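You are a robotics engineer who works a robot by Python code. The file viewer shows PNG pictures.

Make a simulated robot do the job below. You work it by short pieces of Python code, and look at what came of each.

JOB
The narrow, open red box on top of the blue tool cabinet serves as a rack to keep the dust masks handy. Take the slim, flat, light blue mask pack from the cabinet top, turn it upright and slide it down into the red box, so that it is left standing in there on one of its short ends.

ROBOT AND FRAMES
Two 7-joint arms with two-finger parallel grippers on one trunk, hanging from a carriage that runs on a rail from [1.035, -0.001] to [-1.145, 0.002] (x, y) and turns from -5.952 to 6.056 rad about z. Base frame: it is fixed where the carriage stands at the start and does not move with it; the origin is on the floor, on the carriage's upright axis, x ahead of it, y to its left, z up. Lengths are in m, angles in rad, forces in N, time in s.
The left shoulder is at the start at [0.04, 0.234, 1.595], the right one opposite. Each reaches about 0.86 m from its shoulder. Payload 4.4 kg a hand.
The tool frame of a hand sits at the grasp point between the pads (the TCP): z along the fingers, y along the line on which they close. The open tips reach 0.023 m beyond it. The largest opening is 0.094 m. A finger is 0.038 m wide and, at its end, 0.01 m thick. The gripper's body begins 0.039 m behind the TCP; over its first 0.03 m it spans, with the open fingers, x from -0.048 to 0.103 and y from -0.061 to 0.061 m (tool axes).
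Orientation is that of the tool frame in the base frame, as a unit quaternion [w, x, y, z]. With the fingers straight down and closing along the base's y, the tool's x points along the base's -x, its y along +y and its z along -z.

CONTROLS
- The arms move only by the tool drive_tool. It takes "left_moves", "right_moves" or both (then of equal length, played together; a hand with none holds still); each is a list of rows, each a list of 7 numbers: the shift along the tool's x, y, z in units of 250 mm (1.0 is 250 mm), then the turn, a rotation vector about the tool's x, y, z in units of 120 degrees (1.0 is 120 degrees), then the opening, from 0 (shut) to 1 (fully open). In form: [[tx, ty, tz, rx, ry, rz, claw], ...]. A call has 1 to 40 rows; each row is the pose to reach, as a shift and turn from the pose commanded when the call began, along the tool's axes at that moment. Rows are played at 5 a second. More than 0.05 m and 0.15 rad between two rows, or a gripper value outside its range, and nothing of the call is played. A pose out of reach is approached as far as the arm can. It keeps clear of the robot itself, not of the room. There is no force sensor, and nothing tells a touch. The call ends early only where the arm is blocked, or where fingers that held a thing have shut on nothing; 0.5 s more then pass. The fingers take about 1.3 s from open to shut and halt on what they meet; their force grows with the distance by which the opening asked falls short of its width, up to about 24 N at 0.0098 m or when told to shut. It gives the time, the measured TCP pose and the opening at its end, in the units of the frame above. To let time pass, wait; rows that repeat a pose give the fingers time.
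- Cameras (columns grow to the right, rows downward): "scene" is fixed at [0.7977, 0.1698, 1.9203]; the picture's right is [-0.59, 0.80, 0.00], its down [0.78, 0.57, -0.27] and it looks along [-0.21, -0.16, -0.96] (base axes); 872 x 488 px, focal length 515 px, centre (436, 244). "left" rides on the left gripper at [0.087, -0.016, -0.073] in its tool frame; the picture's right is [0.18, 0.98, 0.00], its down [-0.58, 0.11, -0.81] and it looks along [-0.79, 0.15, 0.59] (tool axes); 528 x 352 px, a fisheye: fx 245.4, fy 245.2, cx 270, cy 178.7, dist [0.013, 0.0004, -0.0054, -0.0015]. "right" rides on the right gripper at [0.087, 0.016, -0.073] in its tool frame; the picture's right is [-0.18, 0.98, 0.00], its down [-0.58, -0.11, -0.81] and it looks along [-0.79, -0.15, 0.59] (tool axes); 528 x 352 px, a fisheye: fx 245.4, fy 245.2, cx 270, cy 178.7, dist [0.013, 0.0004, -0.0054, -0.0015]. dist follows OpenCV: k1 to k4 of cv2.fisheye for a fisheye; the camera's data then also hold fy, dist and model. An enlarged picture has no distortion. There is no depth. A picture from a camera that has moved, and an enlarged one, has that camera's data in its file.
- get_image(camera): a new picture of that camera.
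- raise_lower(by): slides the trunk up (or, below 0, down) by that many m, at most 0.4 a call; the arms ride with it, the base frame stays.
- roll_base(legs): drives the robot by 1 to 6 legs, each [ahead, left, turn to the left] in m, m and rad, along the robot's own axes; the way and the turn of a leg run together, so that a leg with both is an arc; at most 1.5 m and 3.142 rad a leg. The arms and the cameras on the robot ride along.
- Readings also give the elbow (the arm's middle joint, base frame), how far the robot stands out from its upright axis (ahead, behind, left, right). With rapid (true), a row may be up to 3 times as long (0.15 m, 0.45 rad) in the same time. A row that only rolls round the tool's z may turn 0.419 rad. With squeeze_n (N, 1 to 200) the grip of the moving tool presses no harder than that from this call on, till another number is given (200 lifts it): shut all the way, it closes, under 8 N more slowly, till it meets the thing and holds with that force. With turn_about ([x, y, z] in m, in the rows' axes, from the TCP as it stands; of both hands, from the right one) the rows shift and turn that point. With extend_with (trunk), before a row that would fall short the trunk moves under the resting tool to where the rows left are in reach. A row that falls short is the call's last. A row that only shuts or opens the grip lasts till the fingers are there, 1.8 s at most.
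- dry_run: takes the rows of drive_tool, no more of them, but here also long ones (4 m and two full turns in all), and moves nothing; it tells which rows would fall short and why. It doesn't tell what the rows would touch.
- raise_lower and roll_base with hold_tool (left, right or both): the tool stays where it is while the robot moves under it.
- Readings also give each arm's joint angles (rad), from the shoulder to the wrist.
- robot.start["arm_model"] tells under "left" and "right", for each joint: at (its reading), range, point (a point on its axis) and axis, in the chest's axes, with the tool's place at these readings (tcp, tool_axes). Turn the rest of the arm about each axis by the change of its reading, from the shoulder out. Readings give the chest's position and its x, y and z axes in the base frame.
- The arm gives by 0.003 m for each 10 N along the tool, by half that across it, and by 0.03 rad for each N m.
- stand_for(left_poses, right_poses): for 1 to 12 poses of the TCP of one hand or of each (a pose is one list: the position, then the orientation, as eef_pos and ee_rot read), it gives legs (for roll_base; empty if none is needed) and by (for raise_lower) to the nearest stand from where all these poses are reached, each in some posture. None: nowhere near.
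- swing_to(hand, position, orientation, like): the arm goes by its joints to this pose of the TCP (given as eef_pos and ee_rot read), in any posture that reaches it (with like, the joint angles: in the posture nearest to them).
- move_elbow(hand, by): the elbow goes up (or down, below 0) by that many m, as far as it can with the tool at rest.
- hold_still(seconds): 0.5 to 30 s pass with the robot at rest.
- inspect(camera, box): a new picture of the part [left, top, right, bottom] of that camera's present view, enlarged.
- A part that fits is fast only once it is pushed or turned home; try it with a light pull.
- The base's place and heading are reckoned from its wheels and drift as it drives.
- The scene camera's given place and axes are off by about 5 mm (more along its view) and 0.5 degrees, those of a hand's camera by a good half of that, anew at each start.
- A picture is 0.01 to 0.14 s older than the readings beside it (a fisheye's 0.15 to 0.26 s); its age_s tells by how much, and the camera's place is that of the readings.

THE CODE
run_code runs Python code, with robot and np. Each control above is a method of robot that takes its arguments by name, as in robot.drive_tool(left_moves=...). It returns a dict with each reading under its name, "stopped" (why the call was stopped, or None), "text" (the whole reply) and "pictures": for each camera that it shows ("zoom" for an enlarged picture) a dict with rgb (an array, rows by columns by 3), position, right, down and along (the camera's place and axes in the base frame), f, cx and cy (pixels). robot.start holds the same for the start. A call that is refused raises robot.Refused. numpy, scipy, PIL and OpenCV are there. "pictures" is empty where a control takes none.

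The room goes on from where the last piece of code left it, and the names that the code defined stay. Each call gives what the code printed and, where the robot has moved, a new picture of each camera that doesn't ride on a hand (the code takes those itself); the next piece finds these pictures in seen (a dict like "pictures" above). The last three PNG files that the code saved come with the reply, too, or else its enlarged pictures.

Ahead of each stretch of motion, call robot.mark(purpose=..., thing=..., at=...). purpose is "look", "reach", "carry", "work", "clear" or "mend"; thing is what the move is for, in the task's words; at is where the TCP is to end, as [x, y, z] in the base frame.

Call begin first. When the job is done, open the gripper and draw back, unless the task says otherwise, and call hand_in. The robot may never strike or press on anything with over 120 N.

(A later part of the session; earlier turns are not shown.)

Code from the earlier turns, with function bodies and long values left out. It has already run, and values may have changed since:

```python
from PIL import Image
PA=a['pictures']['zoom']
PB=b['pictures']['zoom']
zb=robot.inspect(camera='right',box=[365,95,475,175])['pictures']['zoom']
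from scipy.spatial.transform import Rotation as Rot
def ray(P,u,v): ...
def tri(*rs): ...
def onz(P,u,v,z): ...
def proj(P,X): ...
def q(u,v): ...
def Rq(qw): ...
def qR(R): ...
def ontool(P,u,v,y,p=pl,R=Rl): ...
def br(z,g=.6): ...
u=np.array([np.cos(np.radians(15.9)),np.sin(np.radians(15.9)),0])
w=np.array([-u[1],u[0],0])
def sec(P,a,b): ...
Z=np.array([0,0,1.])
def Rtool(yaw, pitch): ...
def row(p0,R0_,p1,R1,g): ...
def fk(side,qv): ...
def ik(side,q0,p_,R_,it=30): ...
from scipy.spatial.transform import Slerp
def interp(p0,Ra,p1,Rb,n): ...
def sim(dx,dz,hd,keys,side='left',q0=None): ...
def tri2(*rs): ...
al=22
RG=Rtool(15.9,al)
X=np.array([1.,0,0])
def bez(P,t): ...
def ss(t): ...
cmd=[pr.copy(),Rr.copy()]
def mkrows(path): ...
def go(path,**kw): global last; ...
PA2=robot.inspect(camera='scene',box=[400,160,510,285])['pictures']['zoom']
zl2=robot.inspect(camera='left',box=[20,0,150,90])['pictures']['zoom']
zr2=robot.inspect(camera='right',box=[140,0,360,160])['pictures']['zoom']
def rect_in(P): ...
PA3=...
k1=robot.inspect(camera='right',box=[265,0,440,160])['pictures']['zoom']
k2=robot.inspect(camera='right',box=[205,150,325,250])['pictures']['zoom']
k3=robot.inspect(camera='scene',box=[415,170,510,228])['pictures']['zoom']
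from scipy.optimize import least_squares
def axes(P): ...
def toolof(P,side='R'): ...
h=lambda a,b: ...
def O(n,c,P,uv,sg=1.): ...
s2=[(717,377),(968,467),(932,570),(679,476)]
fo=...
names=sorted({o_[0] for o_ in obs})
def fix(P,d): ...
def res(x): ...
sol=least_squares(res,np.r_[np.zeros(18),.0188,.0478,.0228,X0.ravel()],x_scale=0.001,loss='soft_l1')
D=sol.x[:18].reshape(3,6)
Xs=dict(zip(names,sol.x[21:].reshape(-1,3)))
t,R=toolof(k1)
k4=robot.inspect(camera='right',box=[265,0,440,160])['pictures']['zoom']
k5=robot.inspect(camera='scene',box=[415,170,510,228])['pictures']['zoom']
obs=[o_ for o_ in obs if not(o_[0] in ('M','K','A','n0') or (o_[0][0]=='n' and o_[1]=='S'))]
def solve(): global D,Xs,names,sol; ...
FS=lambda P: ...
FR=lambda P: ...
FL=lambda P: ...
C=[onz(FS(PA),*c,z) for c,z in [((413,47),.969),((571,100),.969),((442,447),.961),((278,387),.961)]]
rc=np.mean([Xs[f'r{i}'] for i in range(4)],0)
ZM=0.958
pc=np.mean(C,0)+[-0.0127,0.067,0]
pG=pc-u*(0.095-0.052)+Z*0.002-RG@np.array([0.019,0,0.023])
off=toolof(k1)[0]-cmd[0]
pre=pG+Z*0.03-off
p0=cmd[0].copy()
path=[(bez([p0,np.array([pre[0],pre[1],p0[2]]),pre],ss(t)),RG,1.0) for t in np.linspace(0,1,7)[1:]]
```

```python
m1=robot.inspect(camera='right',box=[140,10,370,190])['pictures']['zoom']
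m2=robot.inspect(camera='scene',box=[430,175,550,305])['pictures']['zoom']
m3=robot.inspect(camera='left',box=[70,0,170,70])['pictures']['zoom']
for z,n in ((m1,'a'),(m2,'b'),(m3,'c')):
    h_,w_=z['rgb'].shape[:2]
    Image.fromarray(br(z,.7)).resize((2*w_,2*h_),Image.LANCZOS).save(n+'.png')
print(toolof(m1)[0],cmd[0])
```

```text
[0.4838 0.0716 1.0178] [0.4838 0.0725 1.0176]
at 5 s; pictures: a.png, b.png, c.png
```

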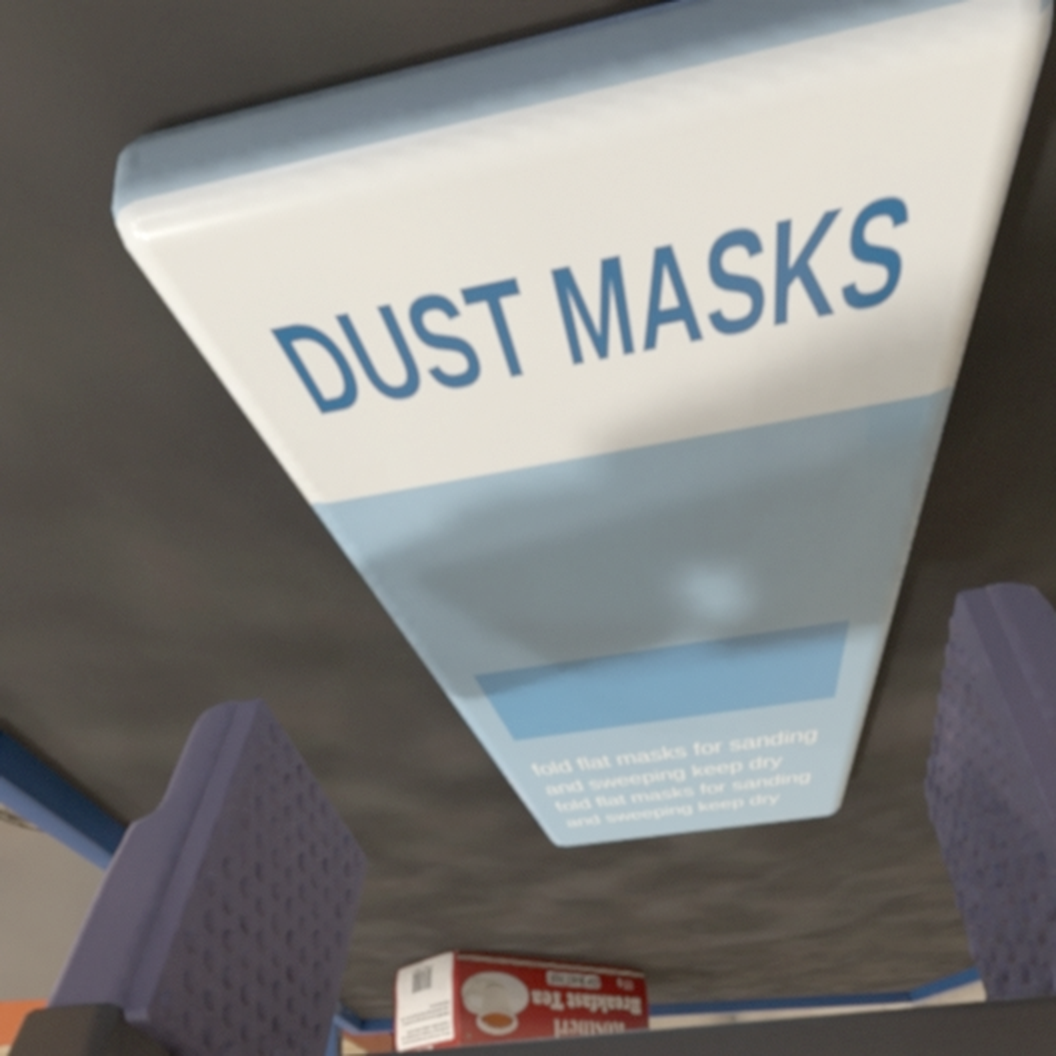

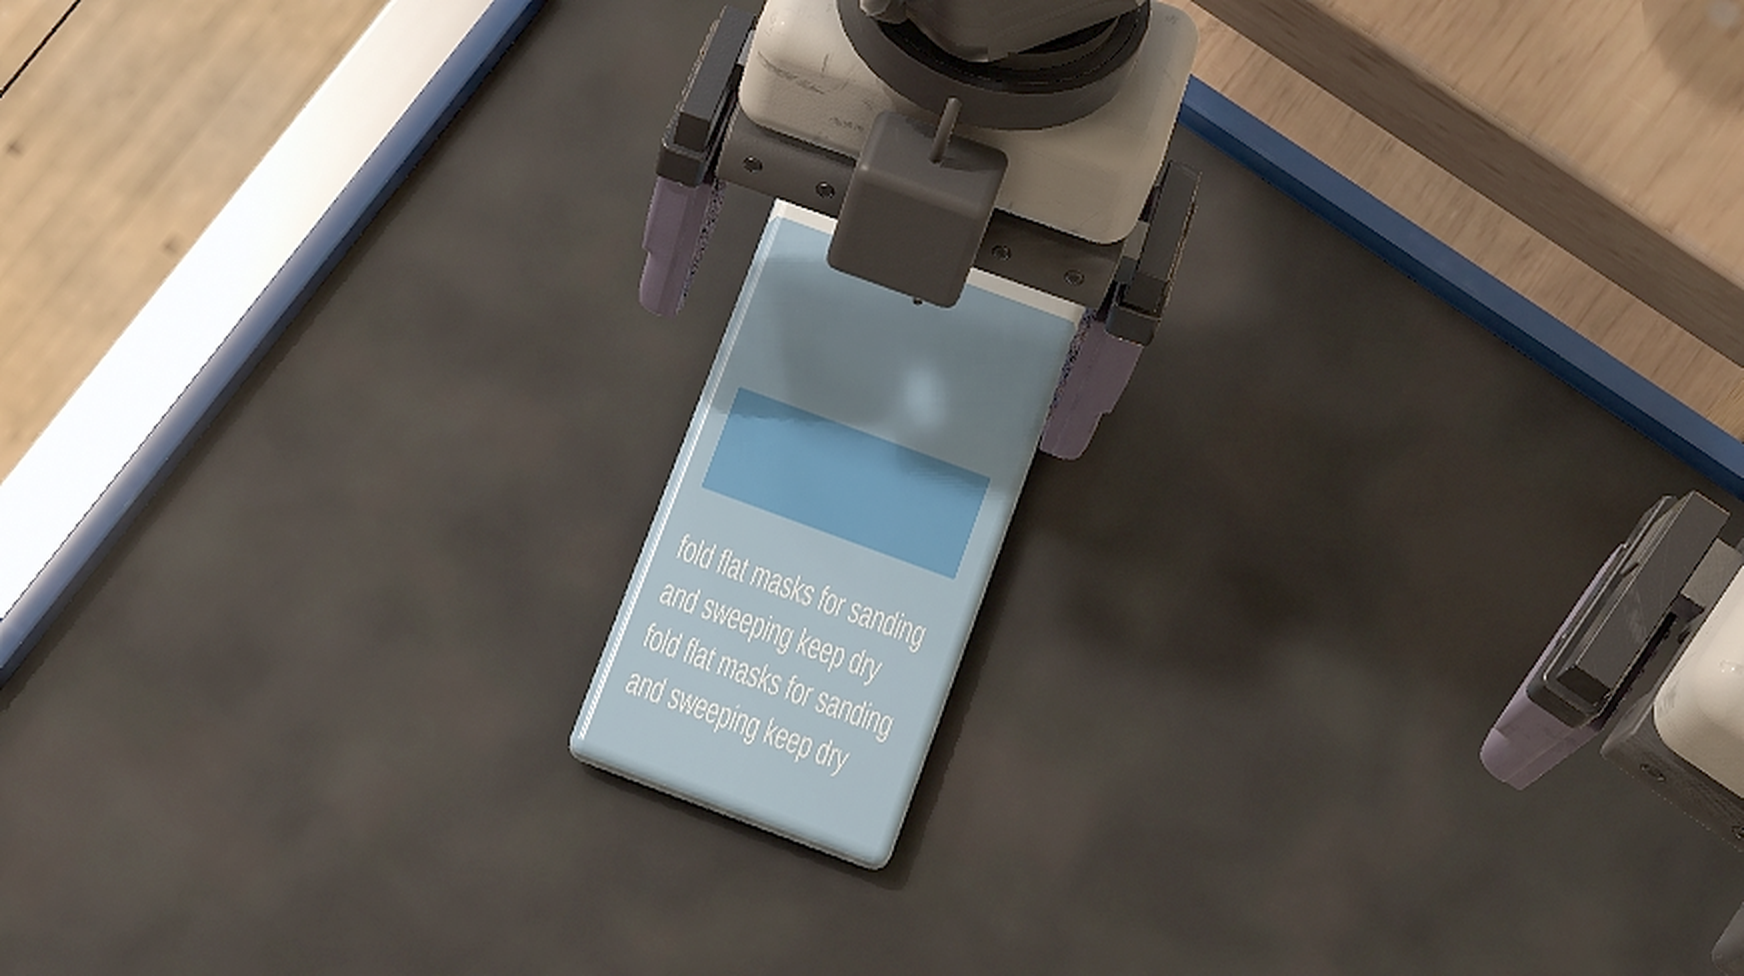

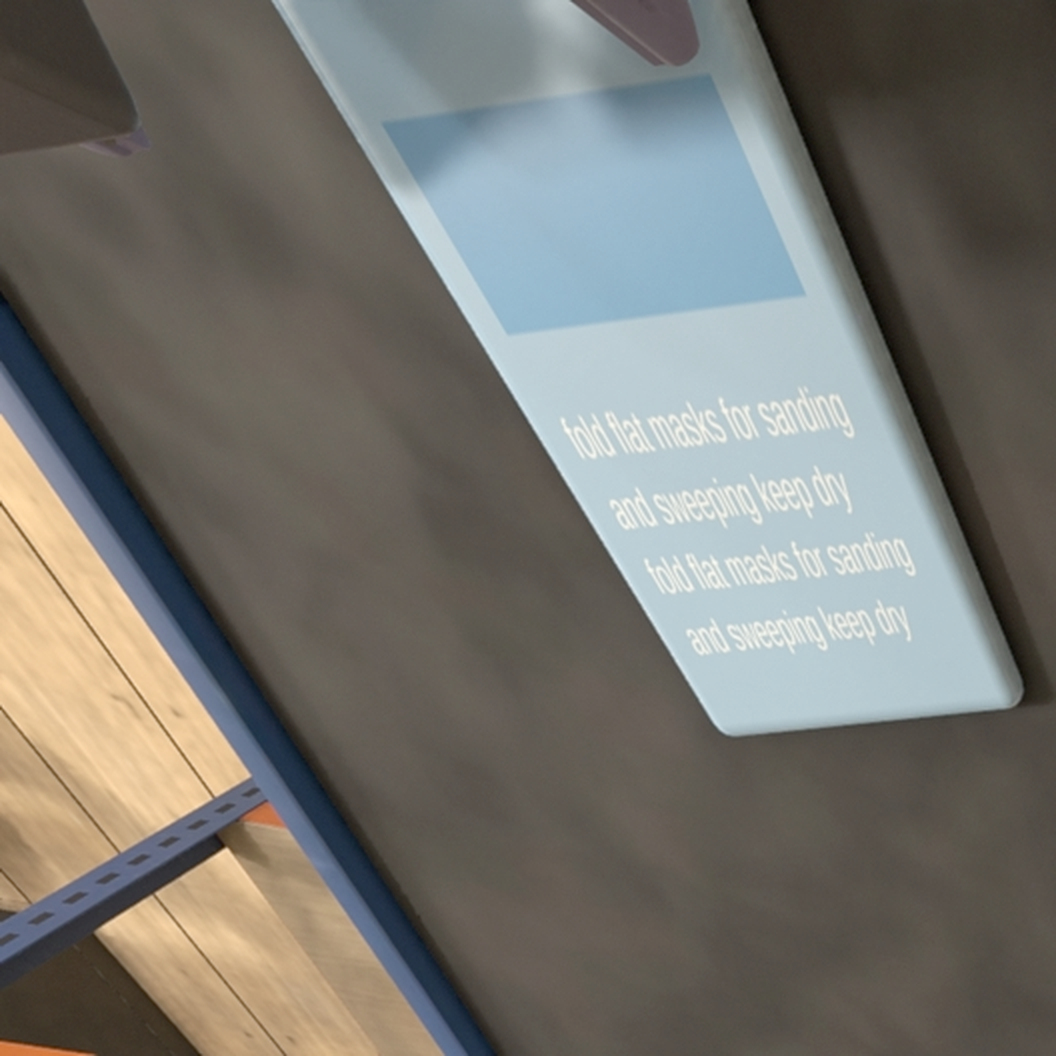

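```python
s3=[(739,387),(991,478),(955,579),(702,486)];r3=[(475,676),(849,621),(836,696),(513,740)];l3=[(382,122),(711,73),(807,295),(507,335)]
for i in range(4):
    print(onz(FS(m2),*h(*s3[i]),.9715),onz(FR(m1),*h(*r3[i]),.9715),onz(FL(m3),*h(*l3[i]),.9715))
    O(f'nn{i}','S',m2,h(*s3[i]),.7);O(f'nn{i}','R',m1,h(*r3[i]),1);O(f'nn{i}','L',m3,h(*l3[i]),1)
fo+=[('R',-1,-1,'S',m2,h(674,316),m1),('R',-1,1,'S',m2,h(1038,450),m1),('R',1,-1,'R',m1,h(262,699),m1),('R',-1,-1,'R',m1,h(368,861),m1),('R',1,1,'R',m1,h(957,592),m1)]
solve()
N=[Xs[f'nn{i}'] for i in range(4)];rc=np.mean(N,0);zt=rc[2]
t,R=toolof(m1)
print('rect centre rel TCP u,w',(rc-t)@u,(rc-t)@w,'zt',zt)
for uv in [(128,255),(314,503),(555,843),(1048,30),(952,388),(840,808)]:
    X_=onz(FR(m1),*h(*uv),zt-0.002)-t;print(uv,round(X_@u,4),round(X_@w,4))
# header end profile
for uv in [(400,72),(400,140),(400,172)]:
    o_,d_=ray(FR(m1),*h(*uv));print(uv,'u at top z',(onz(FR(m1),*h(*uv),zt)-t)@u,'slope',(d_@u)/-d_[2])
for uv in [(1022,685),(748,0),(722,730),(272,0)]:
    o_,d_=ray(FL(m3),*h(*uv));print(uv,'w at top z',(onz(FL(m3),*h(*uv),zt)-rc)@w,'slope',(d_@w)/-d_[2])
for uv in [(490,72),(360,420)]:
    o_,d_=ray(FS(PA),*uv);print(uv,'u at top z',(onz(FS(PA),*uv,zt)-np.mean([Xs[f'r{i}'] for i in range(4)],0)+rc-t)@u,'slope',(d_@u)/-d_[2])
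print('box foot',tri(ray(FR(k2),*h(512,349)),ray(FR(zb),*q(315,253))))
```

```text
[0.5167 0.0518 0.9715] [0.514  0.0528 0.9715] [0.5167 0.0516 0.9715]
[0.4983 0.1175 0.9715] [0.4961 0.1166 0.9715] [0.4985 0.117  0.9715]
[0.5257 0.1252 0.9715] [0.522  0.124  0.9715] [0.526  0.1247 0.9715]
[0.5438 0.0595 0.9715] [0.5402 0.0596 0.9715] [0.5444 0.059  0.9715]
[[-0.0015 -0.0008  0.002  -0.0026  0.0039 -0.0017]
 [-0.0008 -0.0008 -0.0029  0.0044  0.0036 -0.0053]
 [ 0.0018 -0.001  -0.0004 -0.0009 -0.0016 -0.0029]] [0.0186 0.048  0.0229] 0.5785294783300666
b2 [0.8881 0.1335 1.0387] [0.0014 0.0012 0.002 ]
b3 [0.9272 0.1046 1.0398] [0.0015 0.0013 0.0022]
flb [1.0444 0.3878 0.9583] [0.0025 0.0014 0.002 ]
flt [1.0448 0.3882 0.968 ] [0.0025 0.0013 0.002 ]
frb [ 1.0449 -0.0527  0.9585] [0.0017 0.0013 0.0019]
frt [ 1.0462 -0.0547  0.9682] [0.0016 0.0011 0.0019]
n1 [0.503  0.0977 0.9709] [0.0006 0.0005 0.0006]
n2 [0.5302 0.1051 0.9709] [0.0006 0.0005 0.0006]
n3 [0.5488 0.0393 0.9709] [0.0007 0.0003 0.0006]
nn0 [0.5164 0.0522 0.9706] [0.0005 0.0004 0.0006]
nn1 [0.4981 0.1176 0.9706] [0.0005 0.0003 0.0006]
nn2 [0.5255 0.1254 0.9706] [0.0005 0.0003 0.0006]
nn3 [0.5438 0.0597 0.9706] [0.0005 0.0003 0.0006]
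r0 [ 0.5302 -0.0196  0.9707] [0.0005 0.0004 0.0006]
r1 [0.5121 0.0456 0.9707] [0.0005 0.0005 0.0006]
r2 [0.5392 0.0534 0.9707] [0.0005 0.0005 0.0006]
r3 [ 0.5577 -0.012   0.9707] [0.0005 0.0005 0.0006]
[ 0.1 -0.2  0.   0.1 -0.   0.   0.2  0.4 -0.4  0.   0.  -0.2  0.1  0.2
  0.4  0.9 -0.7  0.5 -0.3 -0.3  0.  -0.6 -0.2  2.1 -0.1 -0.6  0.2  0.6
  0.  -0.7 -0.3  1.5  0.  -0.  -0.   0.  -0.2  0.   0.2 -0.2 -0.1  0.
  0.1  0.1 -0.1  0.   0.1  0.1 -1.8  0.1  0.1 -0.1  1.5 -0.  -0.3  0.
  0.1 -0.   0.6 -0.1  0.7 -0.  -1.   0.9  0.3 -0.1 -0.3 -0.1  0.2  1.1
  0.2 -0.4 -0.1  0.1 -0.3  2.2  0.5 -0.8 -0.3  0.2  0.1  1.5  0.2 -0.8
  0.1 -1.2  0.3 -1.   0.3  0.5 -1.   0.9  0.2 -0.   0.1  1.1 -0.9 -0.5
  0.1 -0.8 -0.2 -0.1  0.3 -0.8  0.4 -0.1 -0.8  1.6 -0.3  0.9  0.3 -0.2
  0.4 -0.5 -0.2 -0.5  0.7  0.3 -0.3 -0.2  0.2 -0.3  0.4 -0.2 -0.3 -0.3
 -0.7  0.9  0.7 -1.1  0.6 -0.3 -0.1 -0.2 -0.3 -0.6 -0.4  0.2  0.1  0.7
  0.7  0.5 -0.4 -0.6 -0.4 -0.4 -0.  -0.1 -0.   0.  -0.2 -0.2]
rect centre rel TCP u,w 0.04044221865380326 0.006271412648426304 zt 0.9705938588148277
(128, 255) -0.0549 -0.0354
(314, 503) -0.0201 -0.0347
(555, 843) 0.1275 -0.0355
(1048, 30) -0.0556 0.0482
(952, 388) -0.0198 0.0481
(840, 808) 0.1262 0.0479
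(400, 72) u at top z -0.0646638701717459 slope 0.5632254168925322
(400, 140) u at top z -0.060116087839542434 slope 0.6184097910725472
(400, 172) u at top z -0.057756183086825334 slope 0.6470456969691335
(1022, 685) w at top z 0.04526523129104986 slope -0.44185782190490575
(748, 0) w at top z 0.046554411999807636 slope -0.4380885863948067
(722, 730) w at top z -0.0402521741805373 slope -0.6918888991971176
(272, 0) w at top z -0.04079907358594492 slope -0.6934878935392689
(490, 72) u at top z -0.05890455020806467 slope -0.4150111857480445
(360, 420) u at top z 0.13320743585783032 slope -0.2123620424095923
box foot (array([0.8087, 0.0319, 0.9597]), [0.0005, 0.0005])
at 5 s; pictures: none, as the robot has not moved
```

```python
t,R=toolof(m1)
dz=(0.9597+0.0229*np.cos(np.radians(al))+0.0186*np.sin(np.radians(al)))-t[2]
p0=cmd[0].copy();p1=p0+w*0.0062+Z*dz;print(dz,p1)
path=[(bez([p0,p0+w*0.0062-Z*0.004,p1+Z*.012,p1],ss(t_)),RG,1.0) for t_ in np.linspace(0,1,6)[1:]]
path+=[(p1,RG,0.0)]
robot.mark(purpose='reach',thing='light blue mask pack',at=[float(x) for x in p1])
go(path)
```

```text
-0.02989012438013594 [0.4821 0.0784 0.9877]
rows 6 max step [0.01 0.  ]
time: 7.4
left_eef_pos: [0.55, 0.2911, 1.2398]
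left_ee_rot: [0.0, 0.001, 1.0, 0.0]
left_grip_width: 0.094
left_joint angles: [0.506, 0.248, -0.133, 1.539, 0.311, -2.009, 0.134]
left_elbow: [0.2416, 0.3234, 1.2907]
right_eef_pos: [0.4827, 0.0779, 0.9881]
right_ee_rot: [0.189, -0.136, 0.972, 0.026]
right_grip_width: 0.0837
right_joint angles: [0.565, -0.096, -1.246, 0.833, 0.237, -0.901, 0.853]
right_elbow: [0.2463, -0.1673, 1.288]
right joints allow a turn about the tool's z of: [1.396, -4.538]
trunk travel left (down, up): [-0.732, 0.038]
robot x, y, heading: [0.0007, 0.0009, -0.0]
stands out: [0.597, 0.094, 0.386, 0.297]
chest position: [-0.0001, -0.0, 1.5952]
chest axes: [[1.0, 0.0, 0.0001], [0.0, 1.0, 0.0], [-0.0001, 0.0, 1.0]]
stopped None err [ 0.0006 -0.0005  0.0004] [-0.0008 -0.0002  0.0004]
at 7 s; pictures: scene
```

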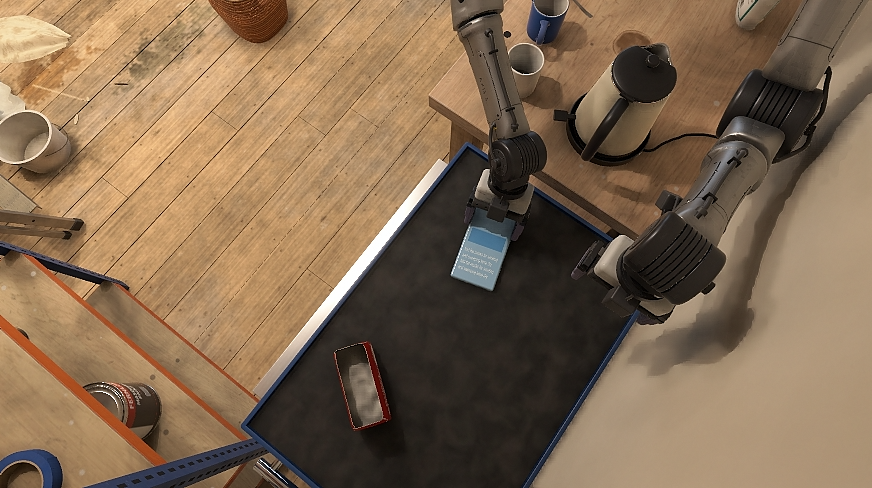

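```python
g1=robot.inspect(camera='right',box=[140,40,400,230])['pictures']['zoom']
g2=robot.inspect(camera='scene',box=[430,175,550,305])['pictures']['zoom']
g3=robot.inspect(camera='left',box=[60,0,160,60])['pictures']['zoom']
for z,n in ((g1,'a'),(g2,'b'),(g3,'c')):
    h_,w_=z['rgb'].shape[:2]
    Image.fromarray(br(z,.7)).resize((2*w_,2*h_),Image.LANCZOS).save(n+'.png')
print(toolof(g1)[0],cmd[0])
```

```text
[0.4817 0.0791 0.9882] [0.4821 0.0784 0.9877]
at 7 s; pictures: a.png, b.png, c.png
```

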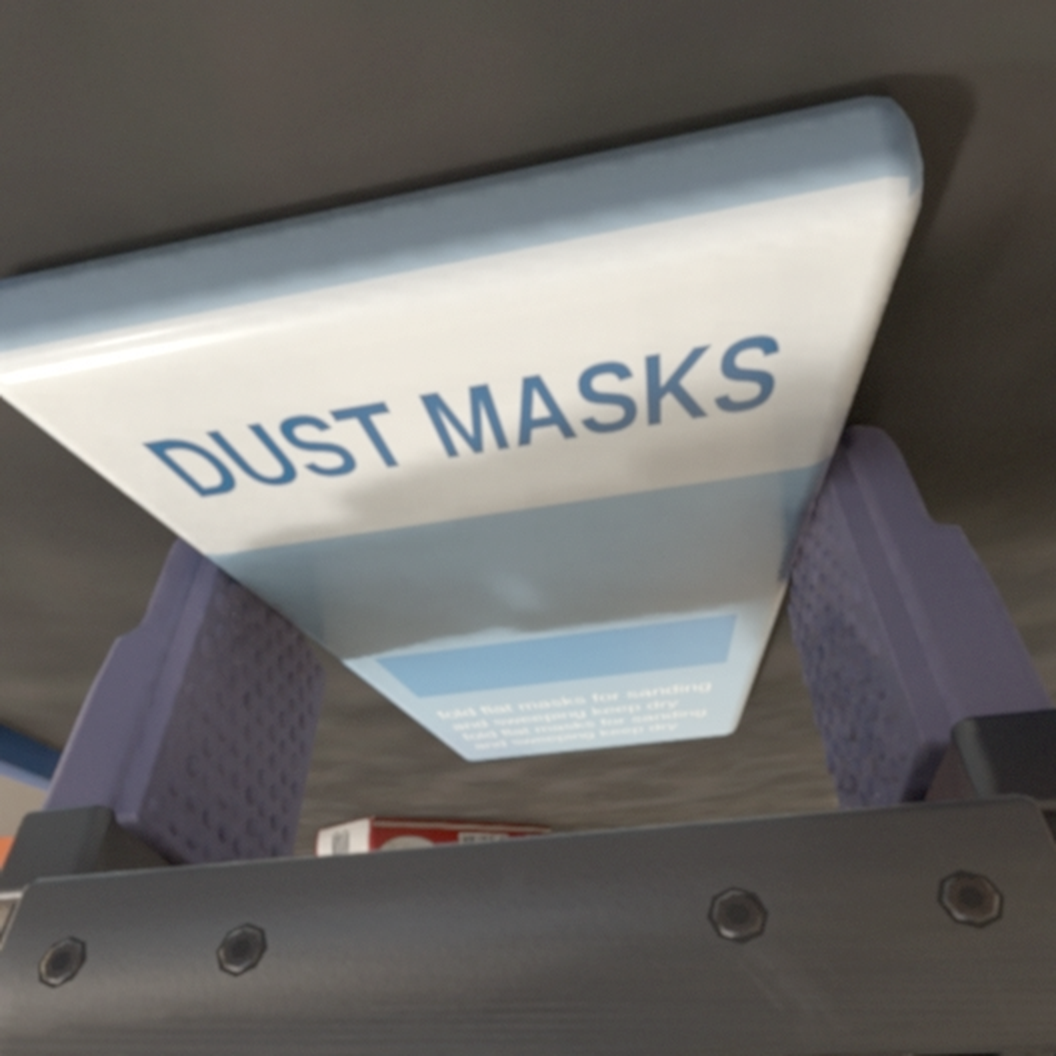

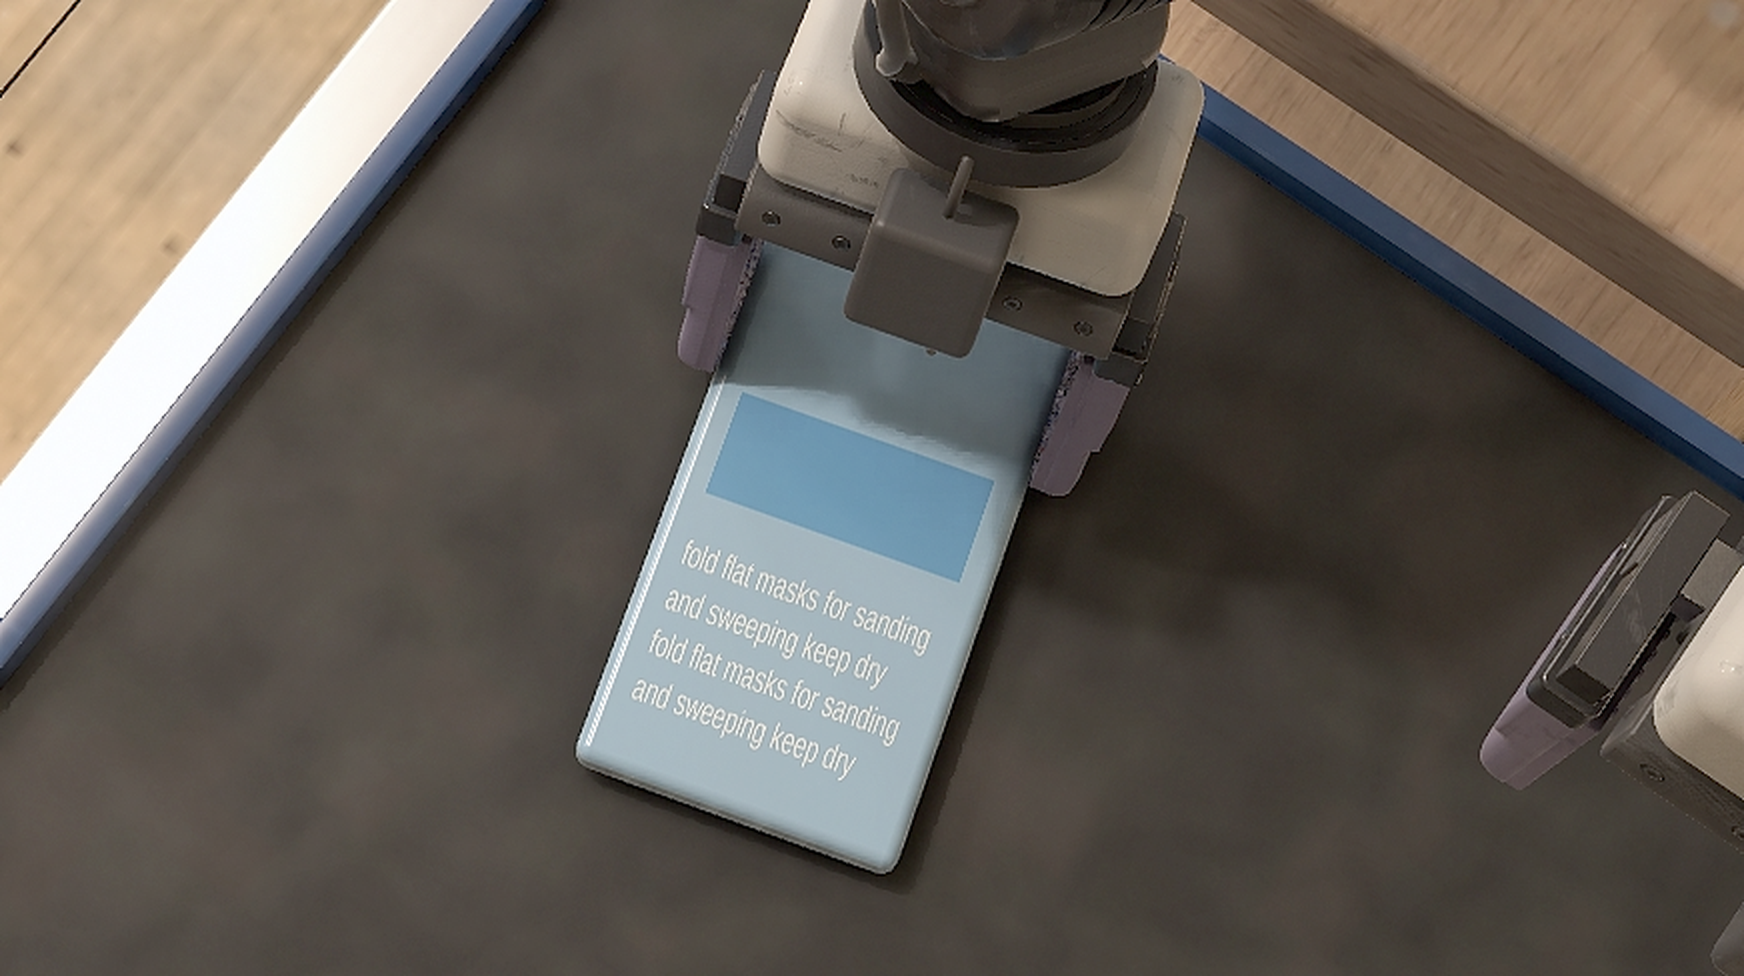

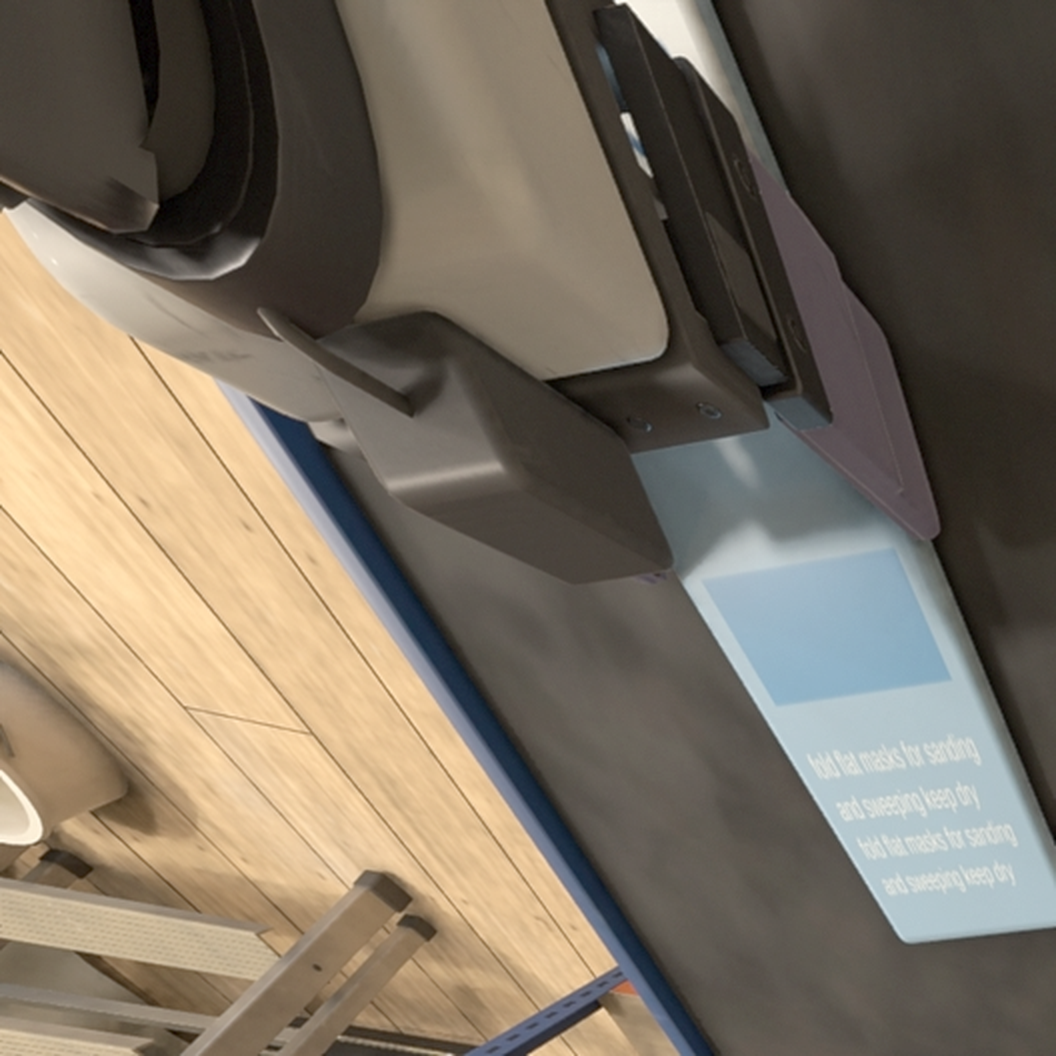

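```python
tg,Rg=toolof(g1)
s4=[(742,392),(994,481),(960,582),(706,491)]
rc=np.mean([onz(FS(g2),*h(*c),zt) for c in s4],0)
cp=rc-u*0.0042-Z*0.0066
rel=Rg.T@(cp-tg);Rrel=Rg.T@np.stack([u,w,Z],1);print('rel',rel,(cp-tg)@u,(cp-tg)@w,(cp-tg)[2])
B=[onz(FS(PB),*c,1.040) for c in [(309,97),(430,58),(514,377),(390,418)]];boxc=np.mean(B,0);print(boxc)
bl=(B[2]-B[1]+B[3]-B[0]);bl/=np.linalg.norm(bl);bn=np.array([bl[1],-bl[0],0])
RF=np.stack([-Z,bl,bn],1)@Rrel.T;print(np.linalg.det(RF))
pF=np.array([boxc[0],boxc[1],ZM+0.002+0.095])-RF@rel;print('pF',pF)
DX,TH=0.56,-0.04
Rz=Rot.from_euler('z',-TH).as_matrix()
p1=Rz@(pF+Z*0.118-X*DX);R1_=Rz@RF;p0=cmd[0].copy()
def trap(t,a=0.25):
    t=np.clip(t,0,1);v=1/(1-a)
    return v*t*t/(2*a) if t<a else (1-v*(1-t)**2/(2*a) if t>1-a else v*(t-a/2))
sl=Slerp([0,1],Rot.from_matrix([cmd[1],R1_]));n=20
path=[(bez([p0,p0+Z*0.16,p1+np.array([.08,0,0]),p1],ss(t_)),sl(trap((t_-.15)/.85)).as_matrix(),0.0) for t_ in np.linspace(0,1,n+1)[1:]]
cor=np.array([[a_*.095,b_*.0425,c_*.0067] for a_ in(-1,1) for b_ in(-1,1) for c_ in(-1,1)])
print([round(float(((rel+cor@Rrel.T)@R_.T+p_)[:,2].min()),3) for p_,R_,_ in path])
d=robot.dry_run(right_moves=mkrows(path))['text'];print(d)
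if d.startswith('every row'):
    robot.mark(purpose='carry',thing='light blue mask pack',at=[float(x) for x in pF])
    go(path)
    h1=robot.inspect(camera='right',box=[140,40,400,230])['pictures']['zoom']
    Image.fromarray(br(h1,.7)).resize((1056,1056),Image.LANCZOS).save('a.png')
```

```text
rel [-0.0252 -0.0002  0.0362] 0.03688164036045135 -0.0002374304789756585 -0.024157478276450428
[0.8706 0.0689 1.04  ]
0.9999999999999982
pF [0.8901 0.0547 1.0919]
[0.96, 0.97, 0.985, 1.002, 1.017, 1.029, 1.038, 1.044, 1.049, 1.054, 1.057, 1.06, 1.062, 1.064, 1.066, 1.069, 1.072, 1.075, 1.077, 1.078]
rows 20 max step [0.023 0.137]
every row is in reach
rows 20 max step [0.023 0.137]
time: 11.7
left_eef_pos: [0.5498, 0.2911, 1.2397]
left_ee_rot: [0.0, 0.001, 1.0, 0.0]
left_grip_width: 0.094
left_joint angles: [0.504, 0.248, -0.133, 1.539, 0.311, -2.009, 0.134]
left_elbow: [0.2416, 0.3234, 1.2907]
right_eef_pos: [0.3274, 0.0677, 1.2094]
right_ee_rot: [-0.536, 0.245, 0.791, 0.163]
right_grip_width: 0.0838
right_joint angles: [0.461, 0.108, -0.871, 1.442, 1.616, -1.733, 1.613]
right_elbow: [0.2261, -0.2523, 1.2646]
right joints allow a turn about the tool's z of: [1.396, -4.538]
trunk travel left (down, up): [-0.732, 0.038]
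robot x, y, heading: [0.0007, 0.0009, -0.0]
stands out: [0.597, 0.094, 0.386, 0.328]
chest position: [-0.0003, -0.0, 1.5954]
chest axes: [[1.0, 0.0, -0.0001], [0.0, 1.0, 0.0], [0.0001, 0.0, 1.0]]
stopped None err [-0.0003 -0.0002 -0.0005] [-0.0022  0.0041 -0.0017]
at 12 s; pictures: scene, a.png
```

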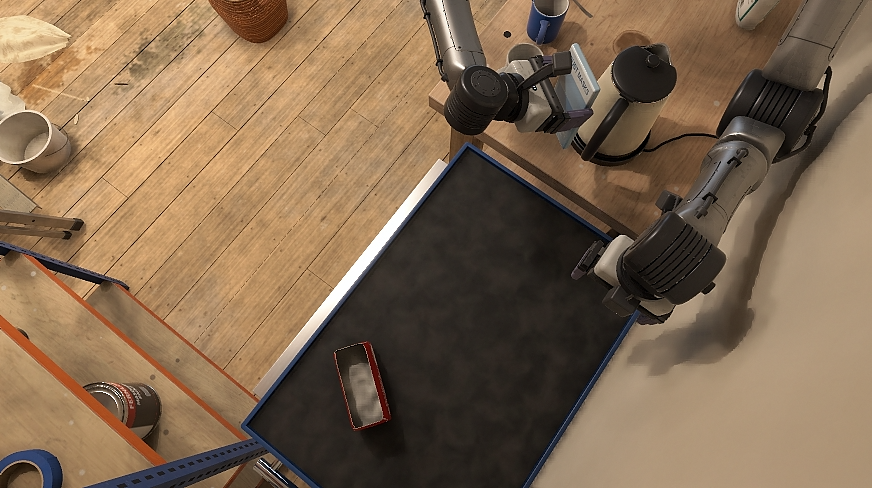

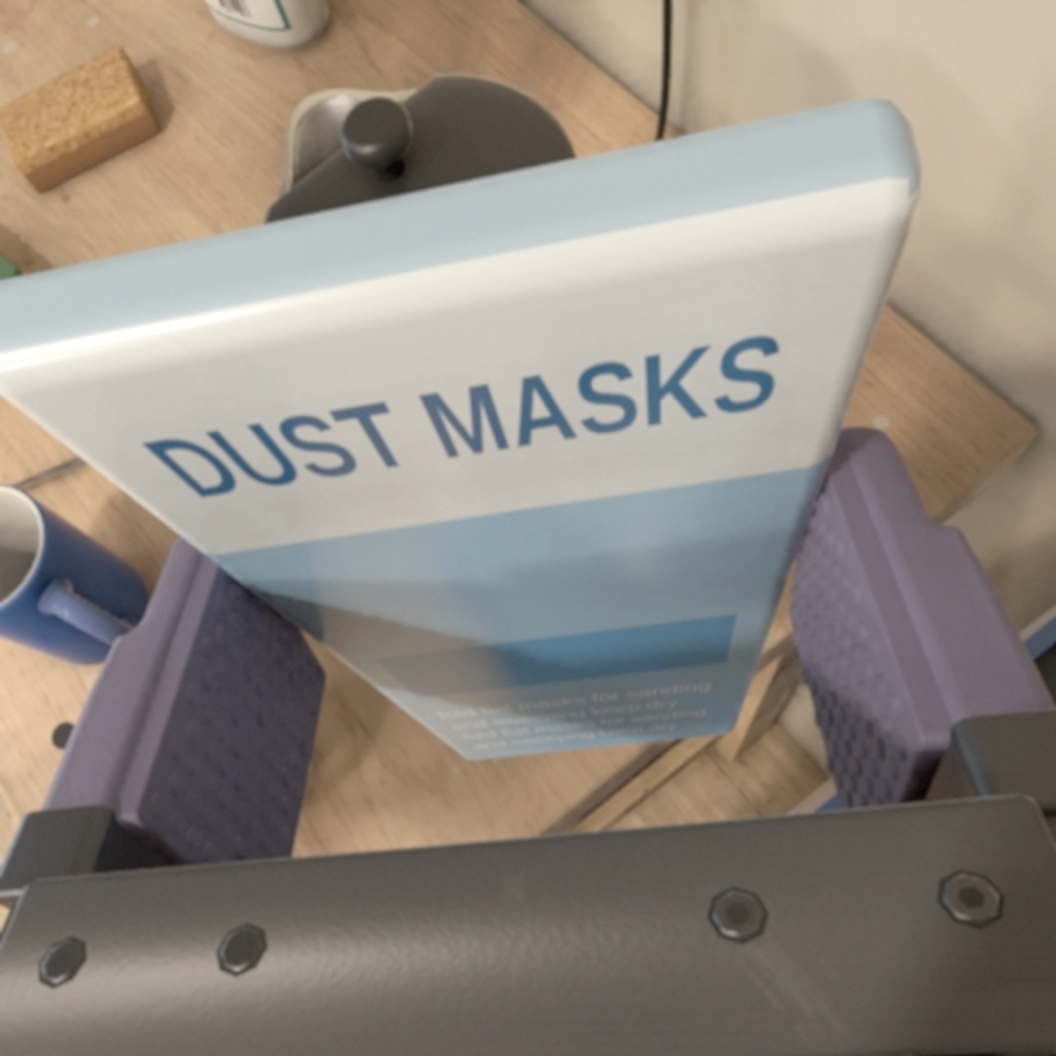

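```python
robot.mark(purpose='carry',thing='light blue mask pack',at=[float(x) for x in pF])
before=last
last=robot.roll_base(legs=[[DX,0,TH]]);print(last['text'],last['stopped'])
```

```text
time: 15.2
left_eef_pos: [1.1276, 0.2694, 1.2409]
left_ee_rot: [0.0, 0.019, 1.0, 0.0]
left_grip_width: 0.094
left_joint angles: [0.504, 0.248, -0.133, 1.539, 0.311, -2.009, 0.134]
left_elbow: [0.8252, 0.3131, 1.2933]
right_eef_pos: [0.8967, 0.0544, 1.21]
right_ee_rot: [-0.533, 0.259, 0.787, 0.173]
right_grip_width: 0.0838
right_joint angles: [0.461, 0.108, -0.873, 1.442, 1.614, -1.733, 1.613]
right_elbow: [0.7837, -0.2605, 1.266]
trunk travel left (down, up): [-0.732, 0.038]
robot x, y, heading: [0.5637, 0.0012, -0.034]
stands out: [0.597, 0.094, 0.385, 0.328]
chest position: [0.5686, -0.0004, 1.5967]
chest axes: [[0.9993, -0.0364, 0.0001], [0.0364, 0.9993, -0.0001], [-0.0001, 0.0001, 1.0]] None
at 15 s; pictures: scene
```

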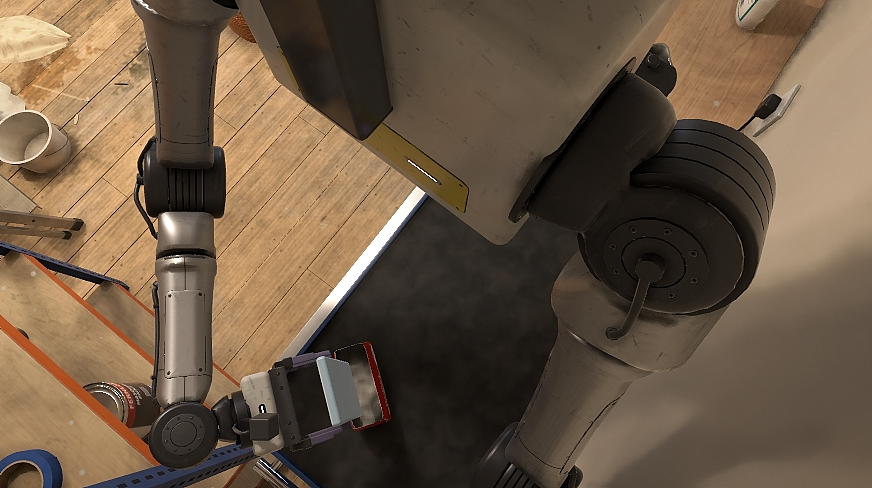

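```python
i1=robot.inspect(camera='right',box=[190,100,360,230])['pictures']['zoom']
i2=robot.inspect(camera='scene',box=[290,325,430,488])['pictures']['zoom']
for z,n in ((i1,'a'),(i2,'b')):
    h_,w_=z['rgb'].shape[:2]
    Image.fromarray(br(z,.7)).resize((2*w_,2*h_),Image.LANCZOS).save(n+'.png')
print(toolof(i1)[0],pF+Z*.118,Rot.from_matrix(toolof(i1)[1]@RF.T).as_rotvec())
```

```text
[0.8986 0.0549 1.2106] [0.8901 0.0547 1.2099] [-0.0024  0.0037  0.0022]
at 15 s; pictures: a.png, b.png
```

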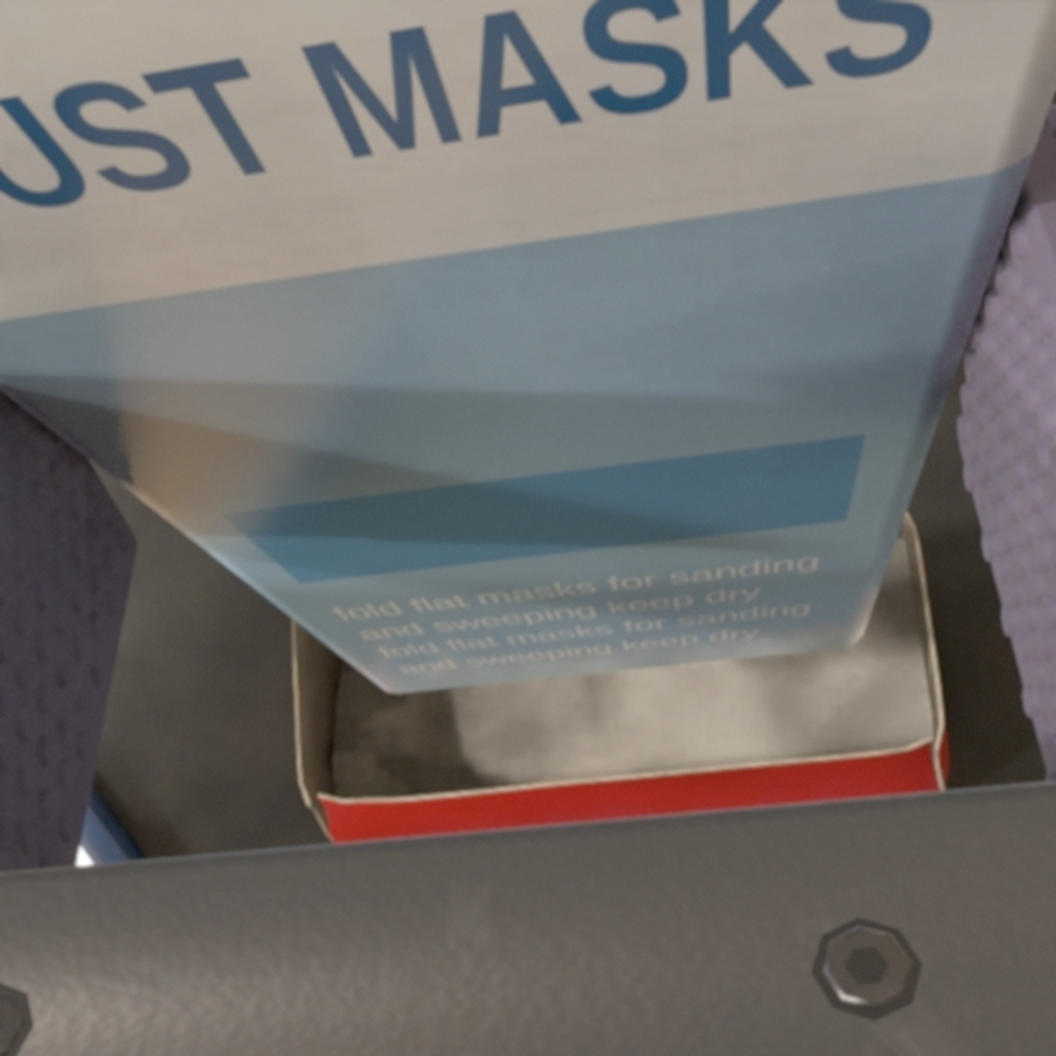

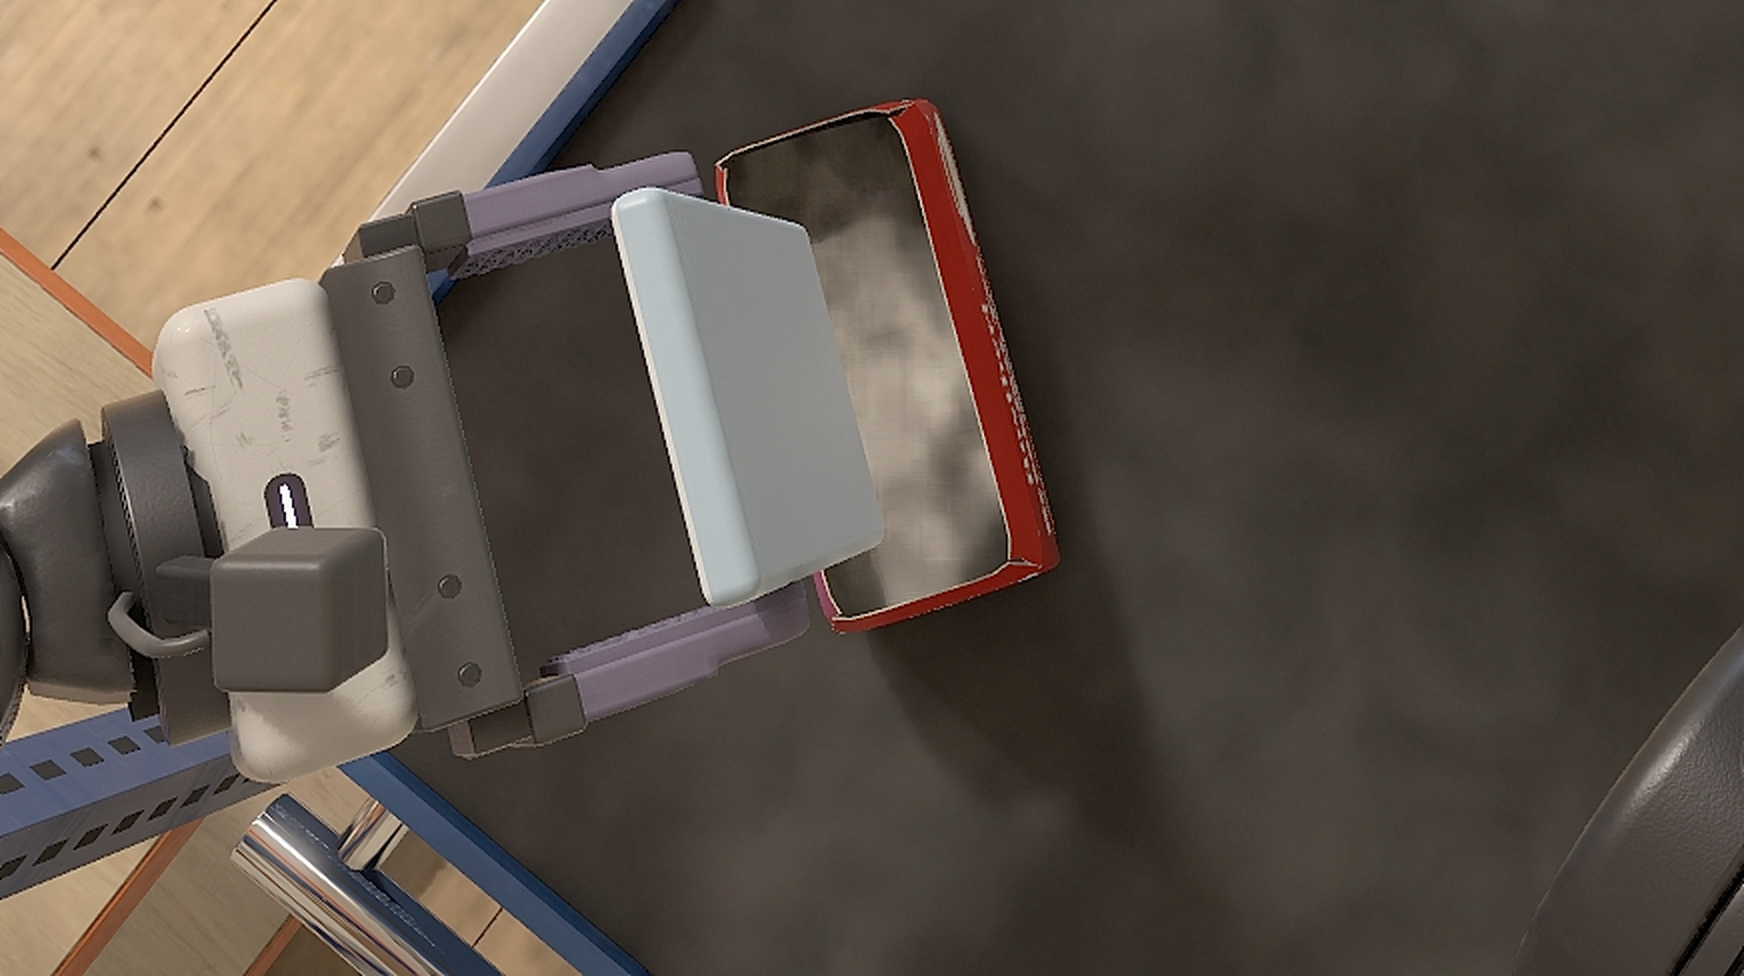

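```python
def bc(X_): return np.array([(X_-boxc)@bl,(X_-boxc)@bn,X_[2]])
t,R=toolof(i1)
top=t+R@(rel+Rrel@[-.095,0,0]);bot=t+R@(rel+Rrel@[.095,0,0])
print('kin top',bc(top),'bot',bc(bot))
print('scene top',[bc(onz(FS(i2),*h(*c),top[2]-.002)) for c in [(610,198),(661,184),(762,595),(708,611)]])
print('scene bot back',[bc(onz(FS(i2),*h(*c),bot[2]+.002)) for c in [(807,228),(886,540)]])
print('scene rim',[bc(onz(FS(i2),*h(*c),1.040)) for c in [(722,163),(890,115),(1011,562),(839,616),(729,200),(822,575),(908,155),(960,350),(1005,520)]])
print('hand rim',[bc(onz(FR(i1),*h(*c),1.040)) for c in [(320,795),(933,741),(620,779),(908,516),(296,700)]])
print('hand floor',[bc(onz(FR(i1),*h(*c),0.96)) for c in [(333,720),(332,780),(460,740)]])
print('PB floor',[bc(onz(FS(PB),*c,0.96)) for c in [(390,145),(420,137)]])
print('box foot',[bc(onz(FR(k2),*h(*c),0.959)) for c in [(512,349),(338,408),(915,415)]])
i3=robot.inspect(camera='scene',box=[325,335,400,438])['pictures']['zoom']
Image.fromarray(br(i3,.55)).resize((1744,976),Image.LANCZOS).save('a.png')
Image.fromarray(br(PB,.55)).resize((1744,976),Image.LANCZOS).save('b.png')
```

```text
kin top [0.0054 0.0068 1.2688] bot [0.0046 0.0065 1.0788]
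scene top [array([-0.0374,  0.0117,  1.2668]), array([-0.0371,  0.001 ,  1.2668]), array([0.0469, 0.0009, 1.2668]), array([0.0467, 0.0119, 1.2668])]
scene bot back [array([-0.0356,  0.0006,  1.0808]), array([0.0464, 0.0008, 1.0808])]
scene rim [array([-0.0632,  0.0246,  1.04  ]), array([-0.0622, -0.0235,  1.04  ]), array([ 0.0622, -0.0242,  1.04  ]), array([0.0619, 0.0237, 1.04  ]), array([-0.0528,  0.0252,  1.04  ]), array([0.0505, 0.0254, 1.04  ]), array([-0.0501, -0.0255,  1.04  ]), array([ 0.0049, -0.0256,  1.04  ]), array([ 0.0514, -0.0255,  1.04  ])]
hand rim [array([-0.0609,  0.0245,  1.04  ]), array([0.0621, 0.0242, 1.04  ]), array([0.0012, 0.0264, 1.04  ]), array([ 0.0635, -0.0217,  1.04  ]), array([-0.0655,  0.004 ,  1.04  ])]
hand floor [array([-0.0801, -0.0072,  0.96  ]), array([-0.0809,  0.0089,  0.96  ]), array([-0.0458,  0.0013,  0.96  ])]
PB floor [array([-0.0415,  0.0095,  0.96  ]), array([-0.0409, -0.0036,  0.96  ])]
box foot [array([-0.0658, -0.0263,  0.959 ]), array([-0.0669,  0.0328,  0.959 ]), array([ 0.0687, -0.0272,  0.959 ])]
at 15 s; pictures: a.png, b.png
```

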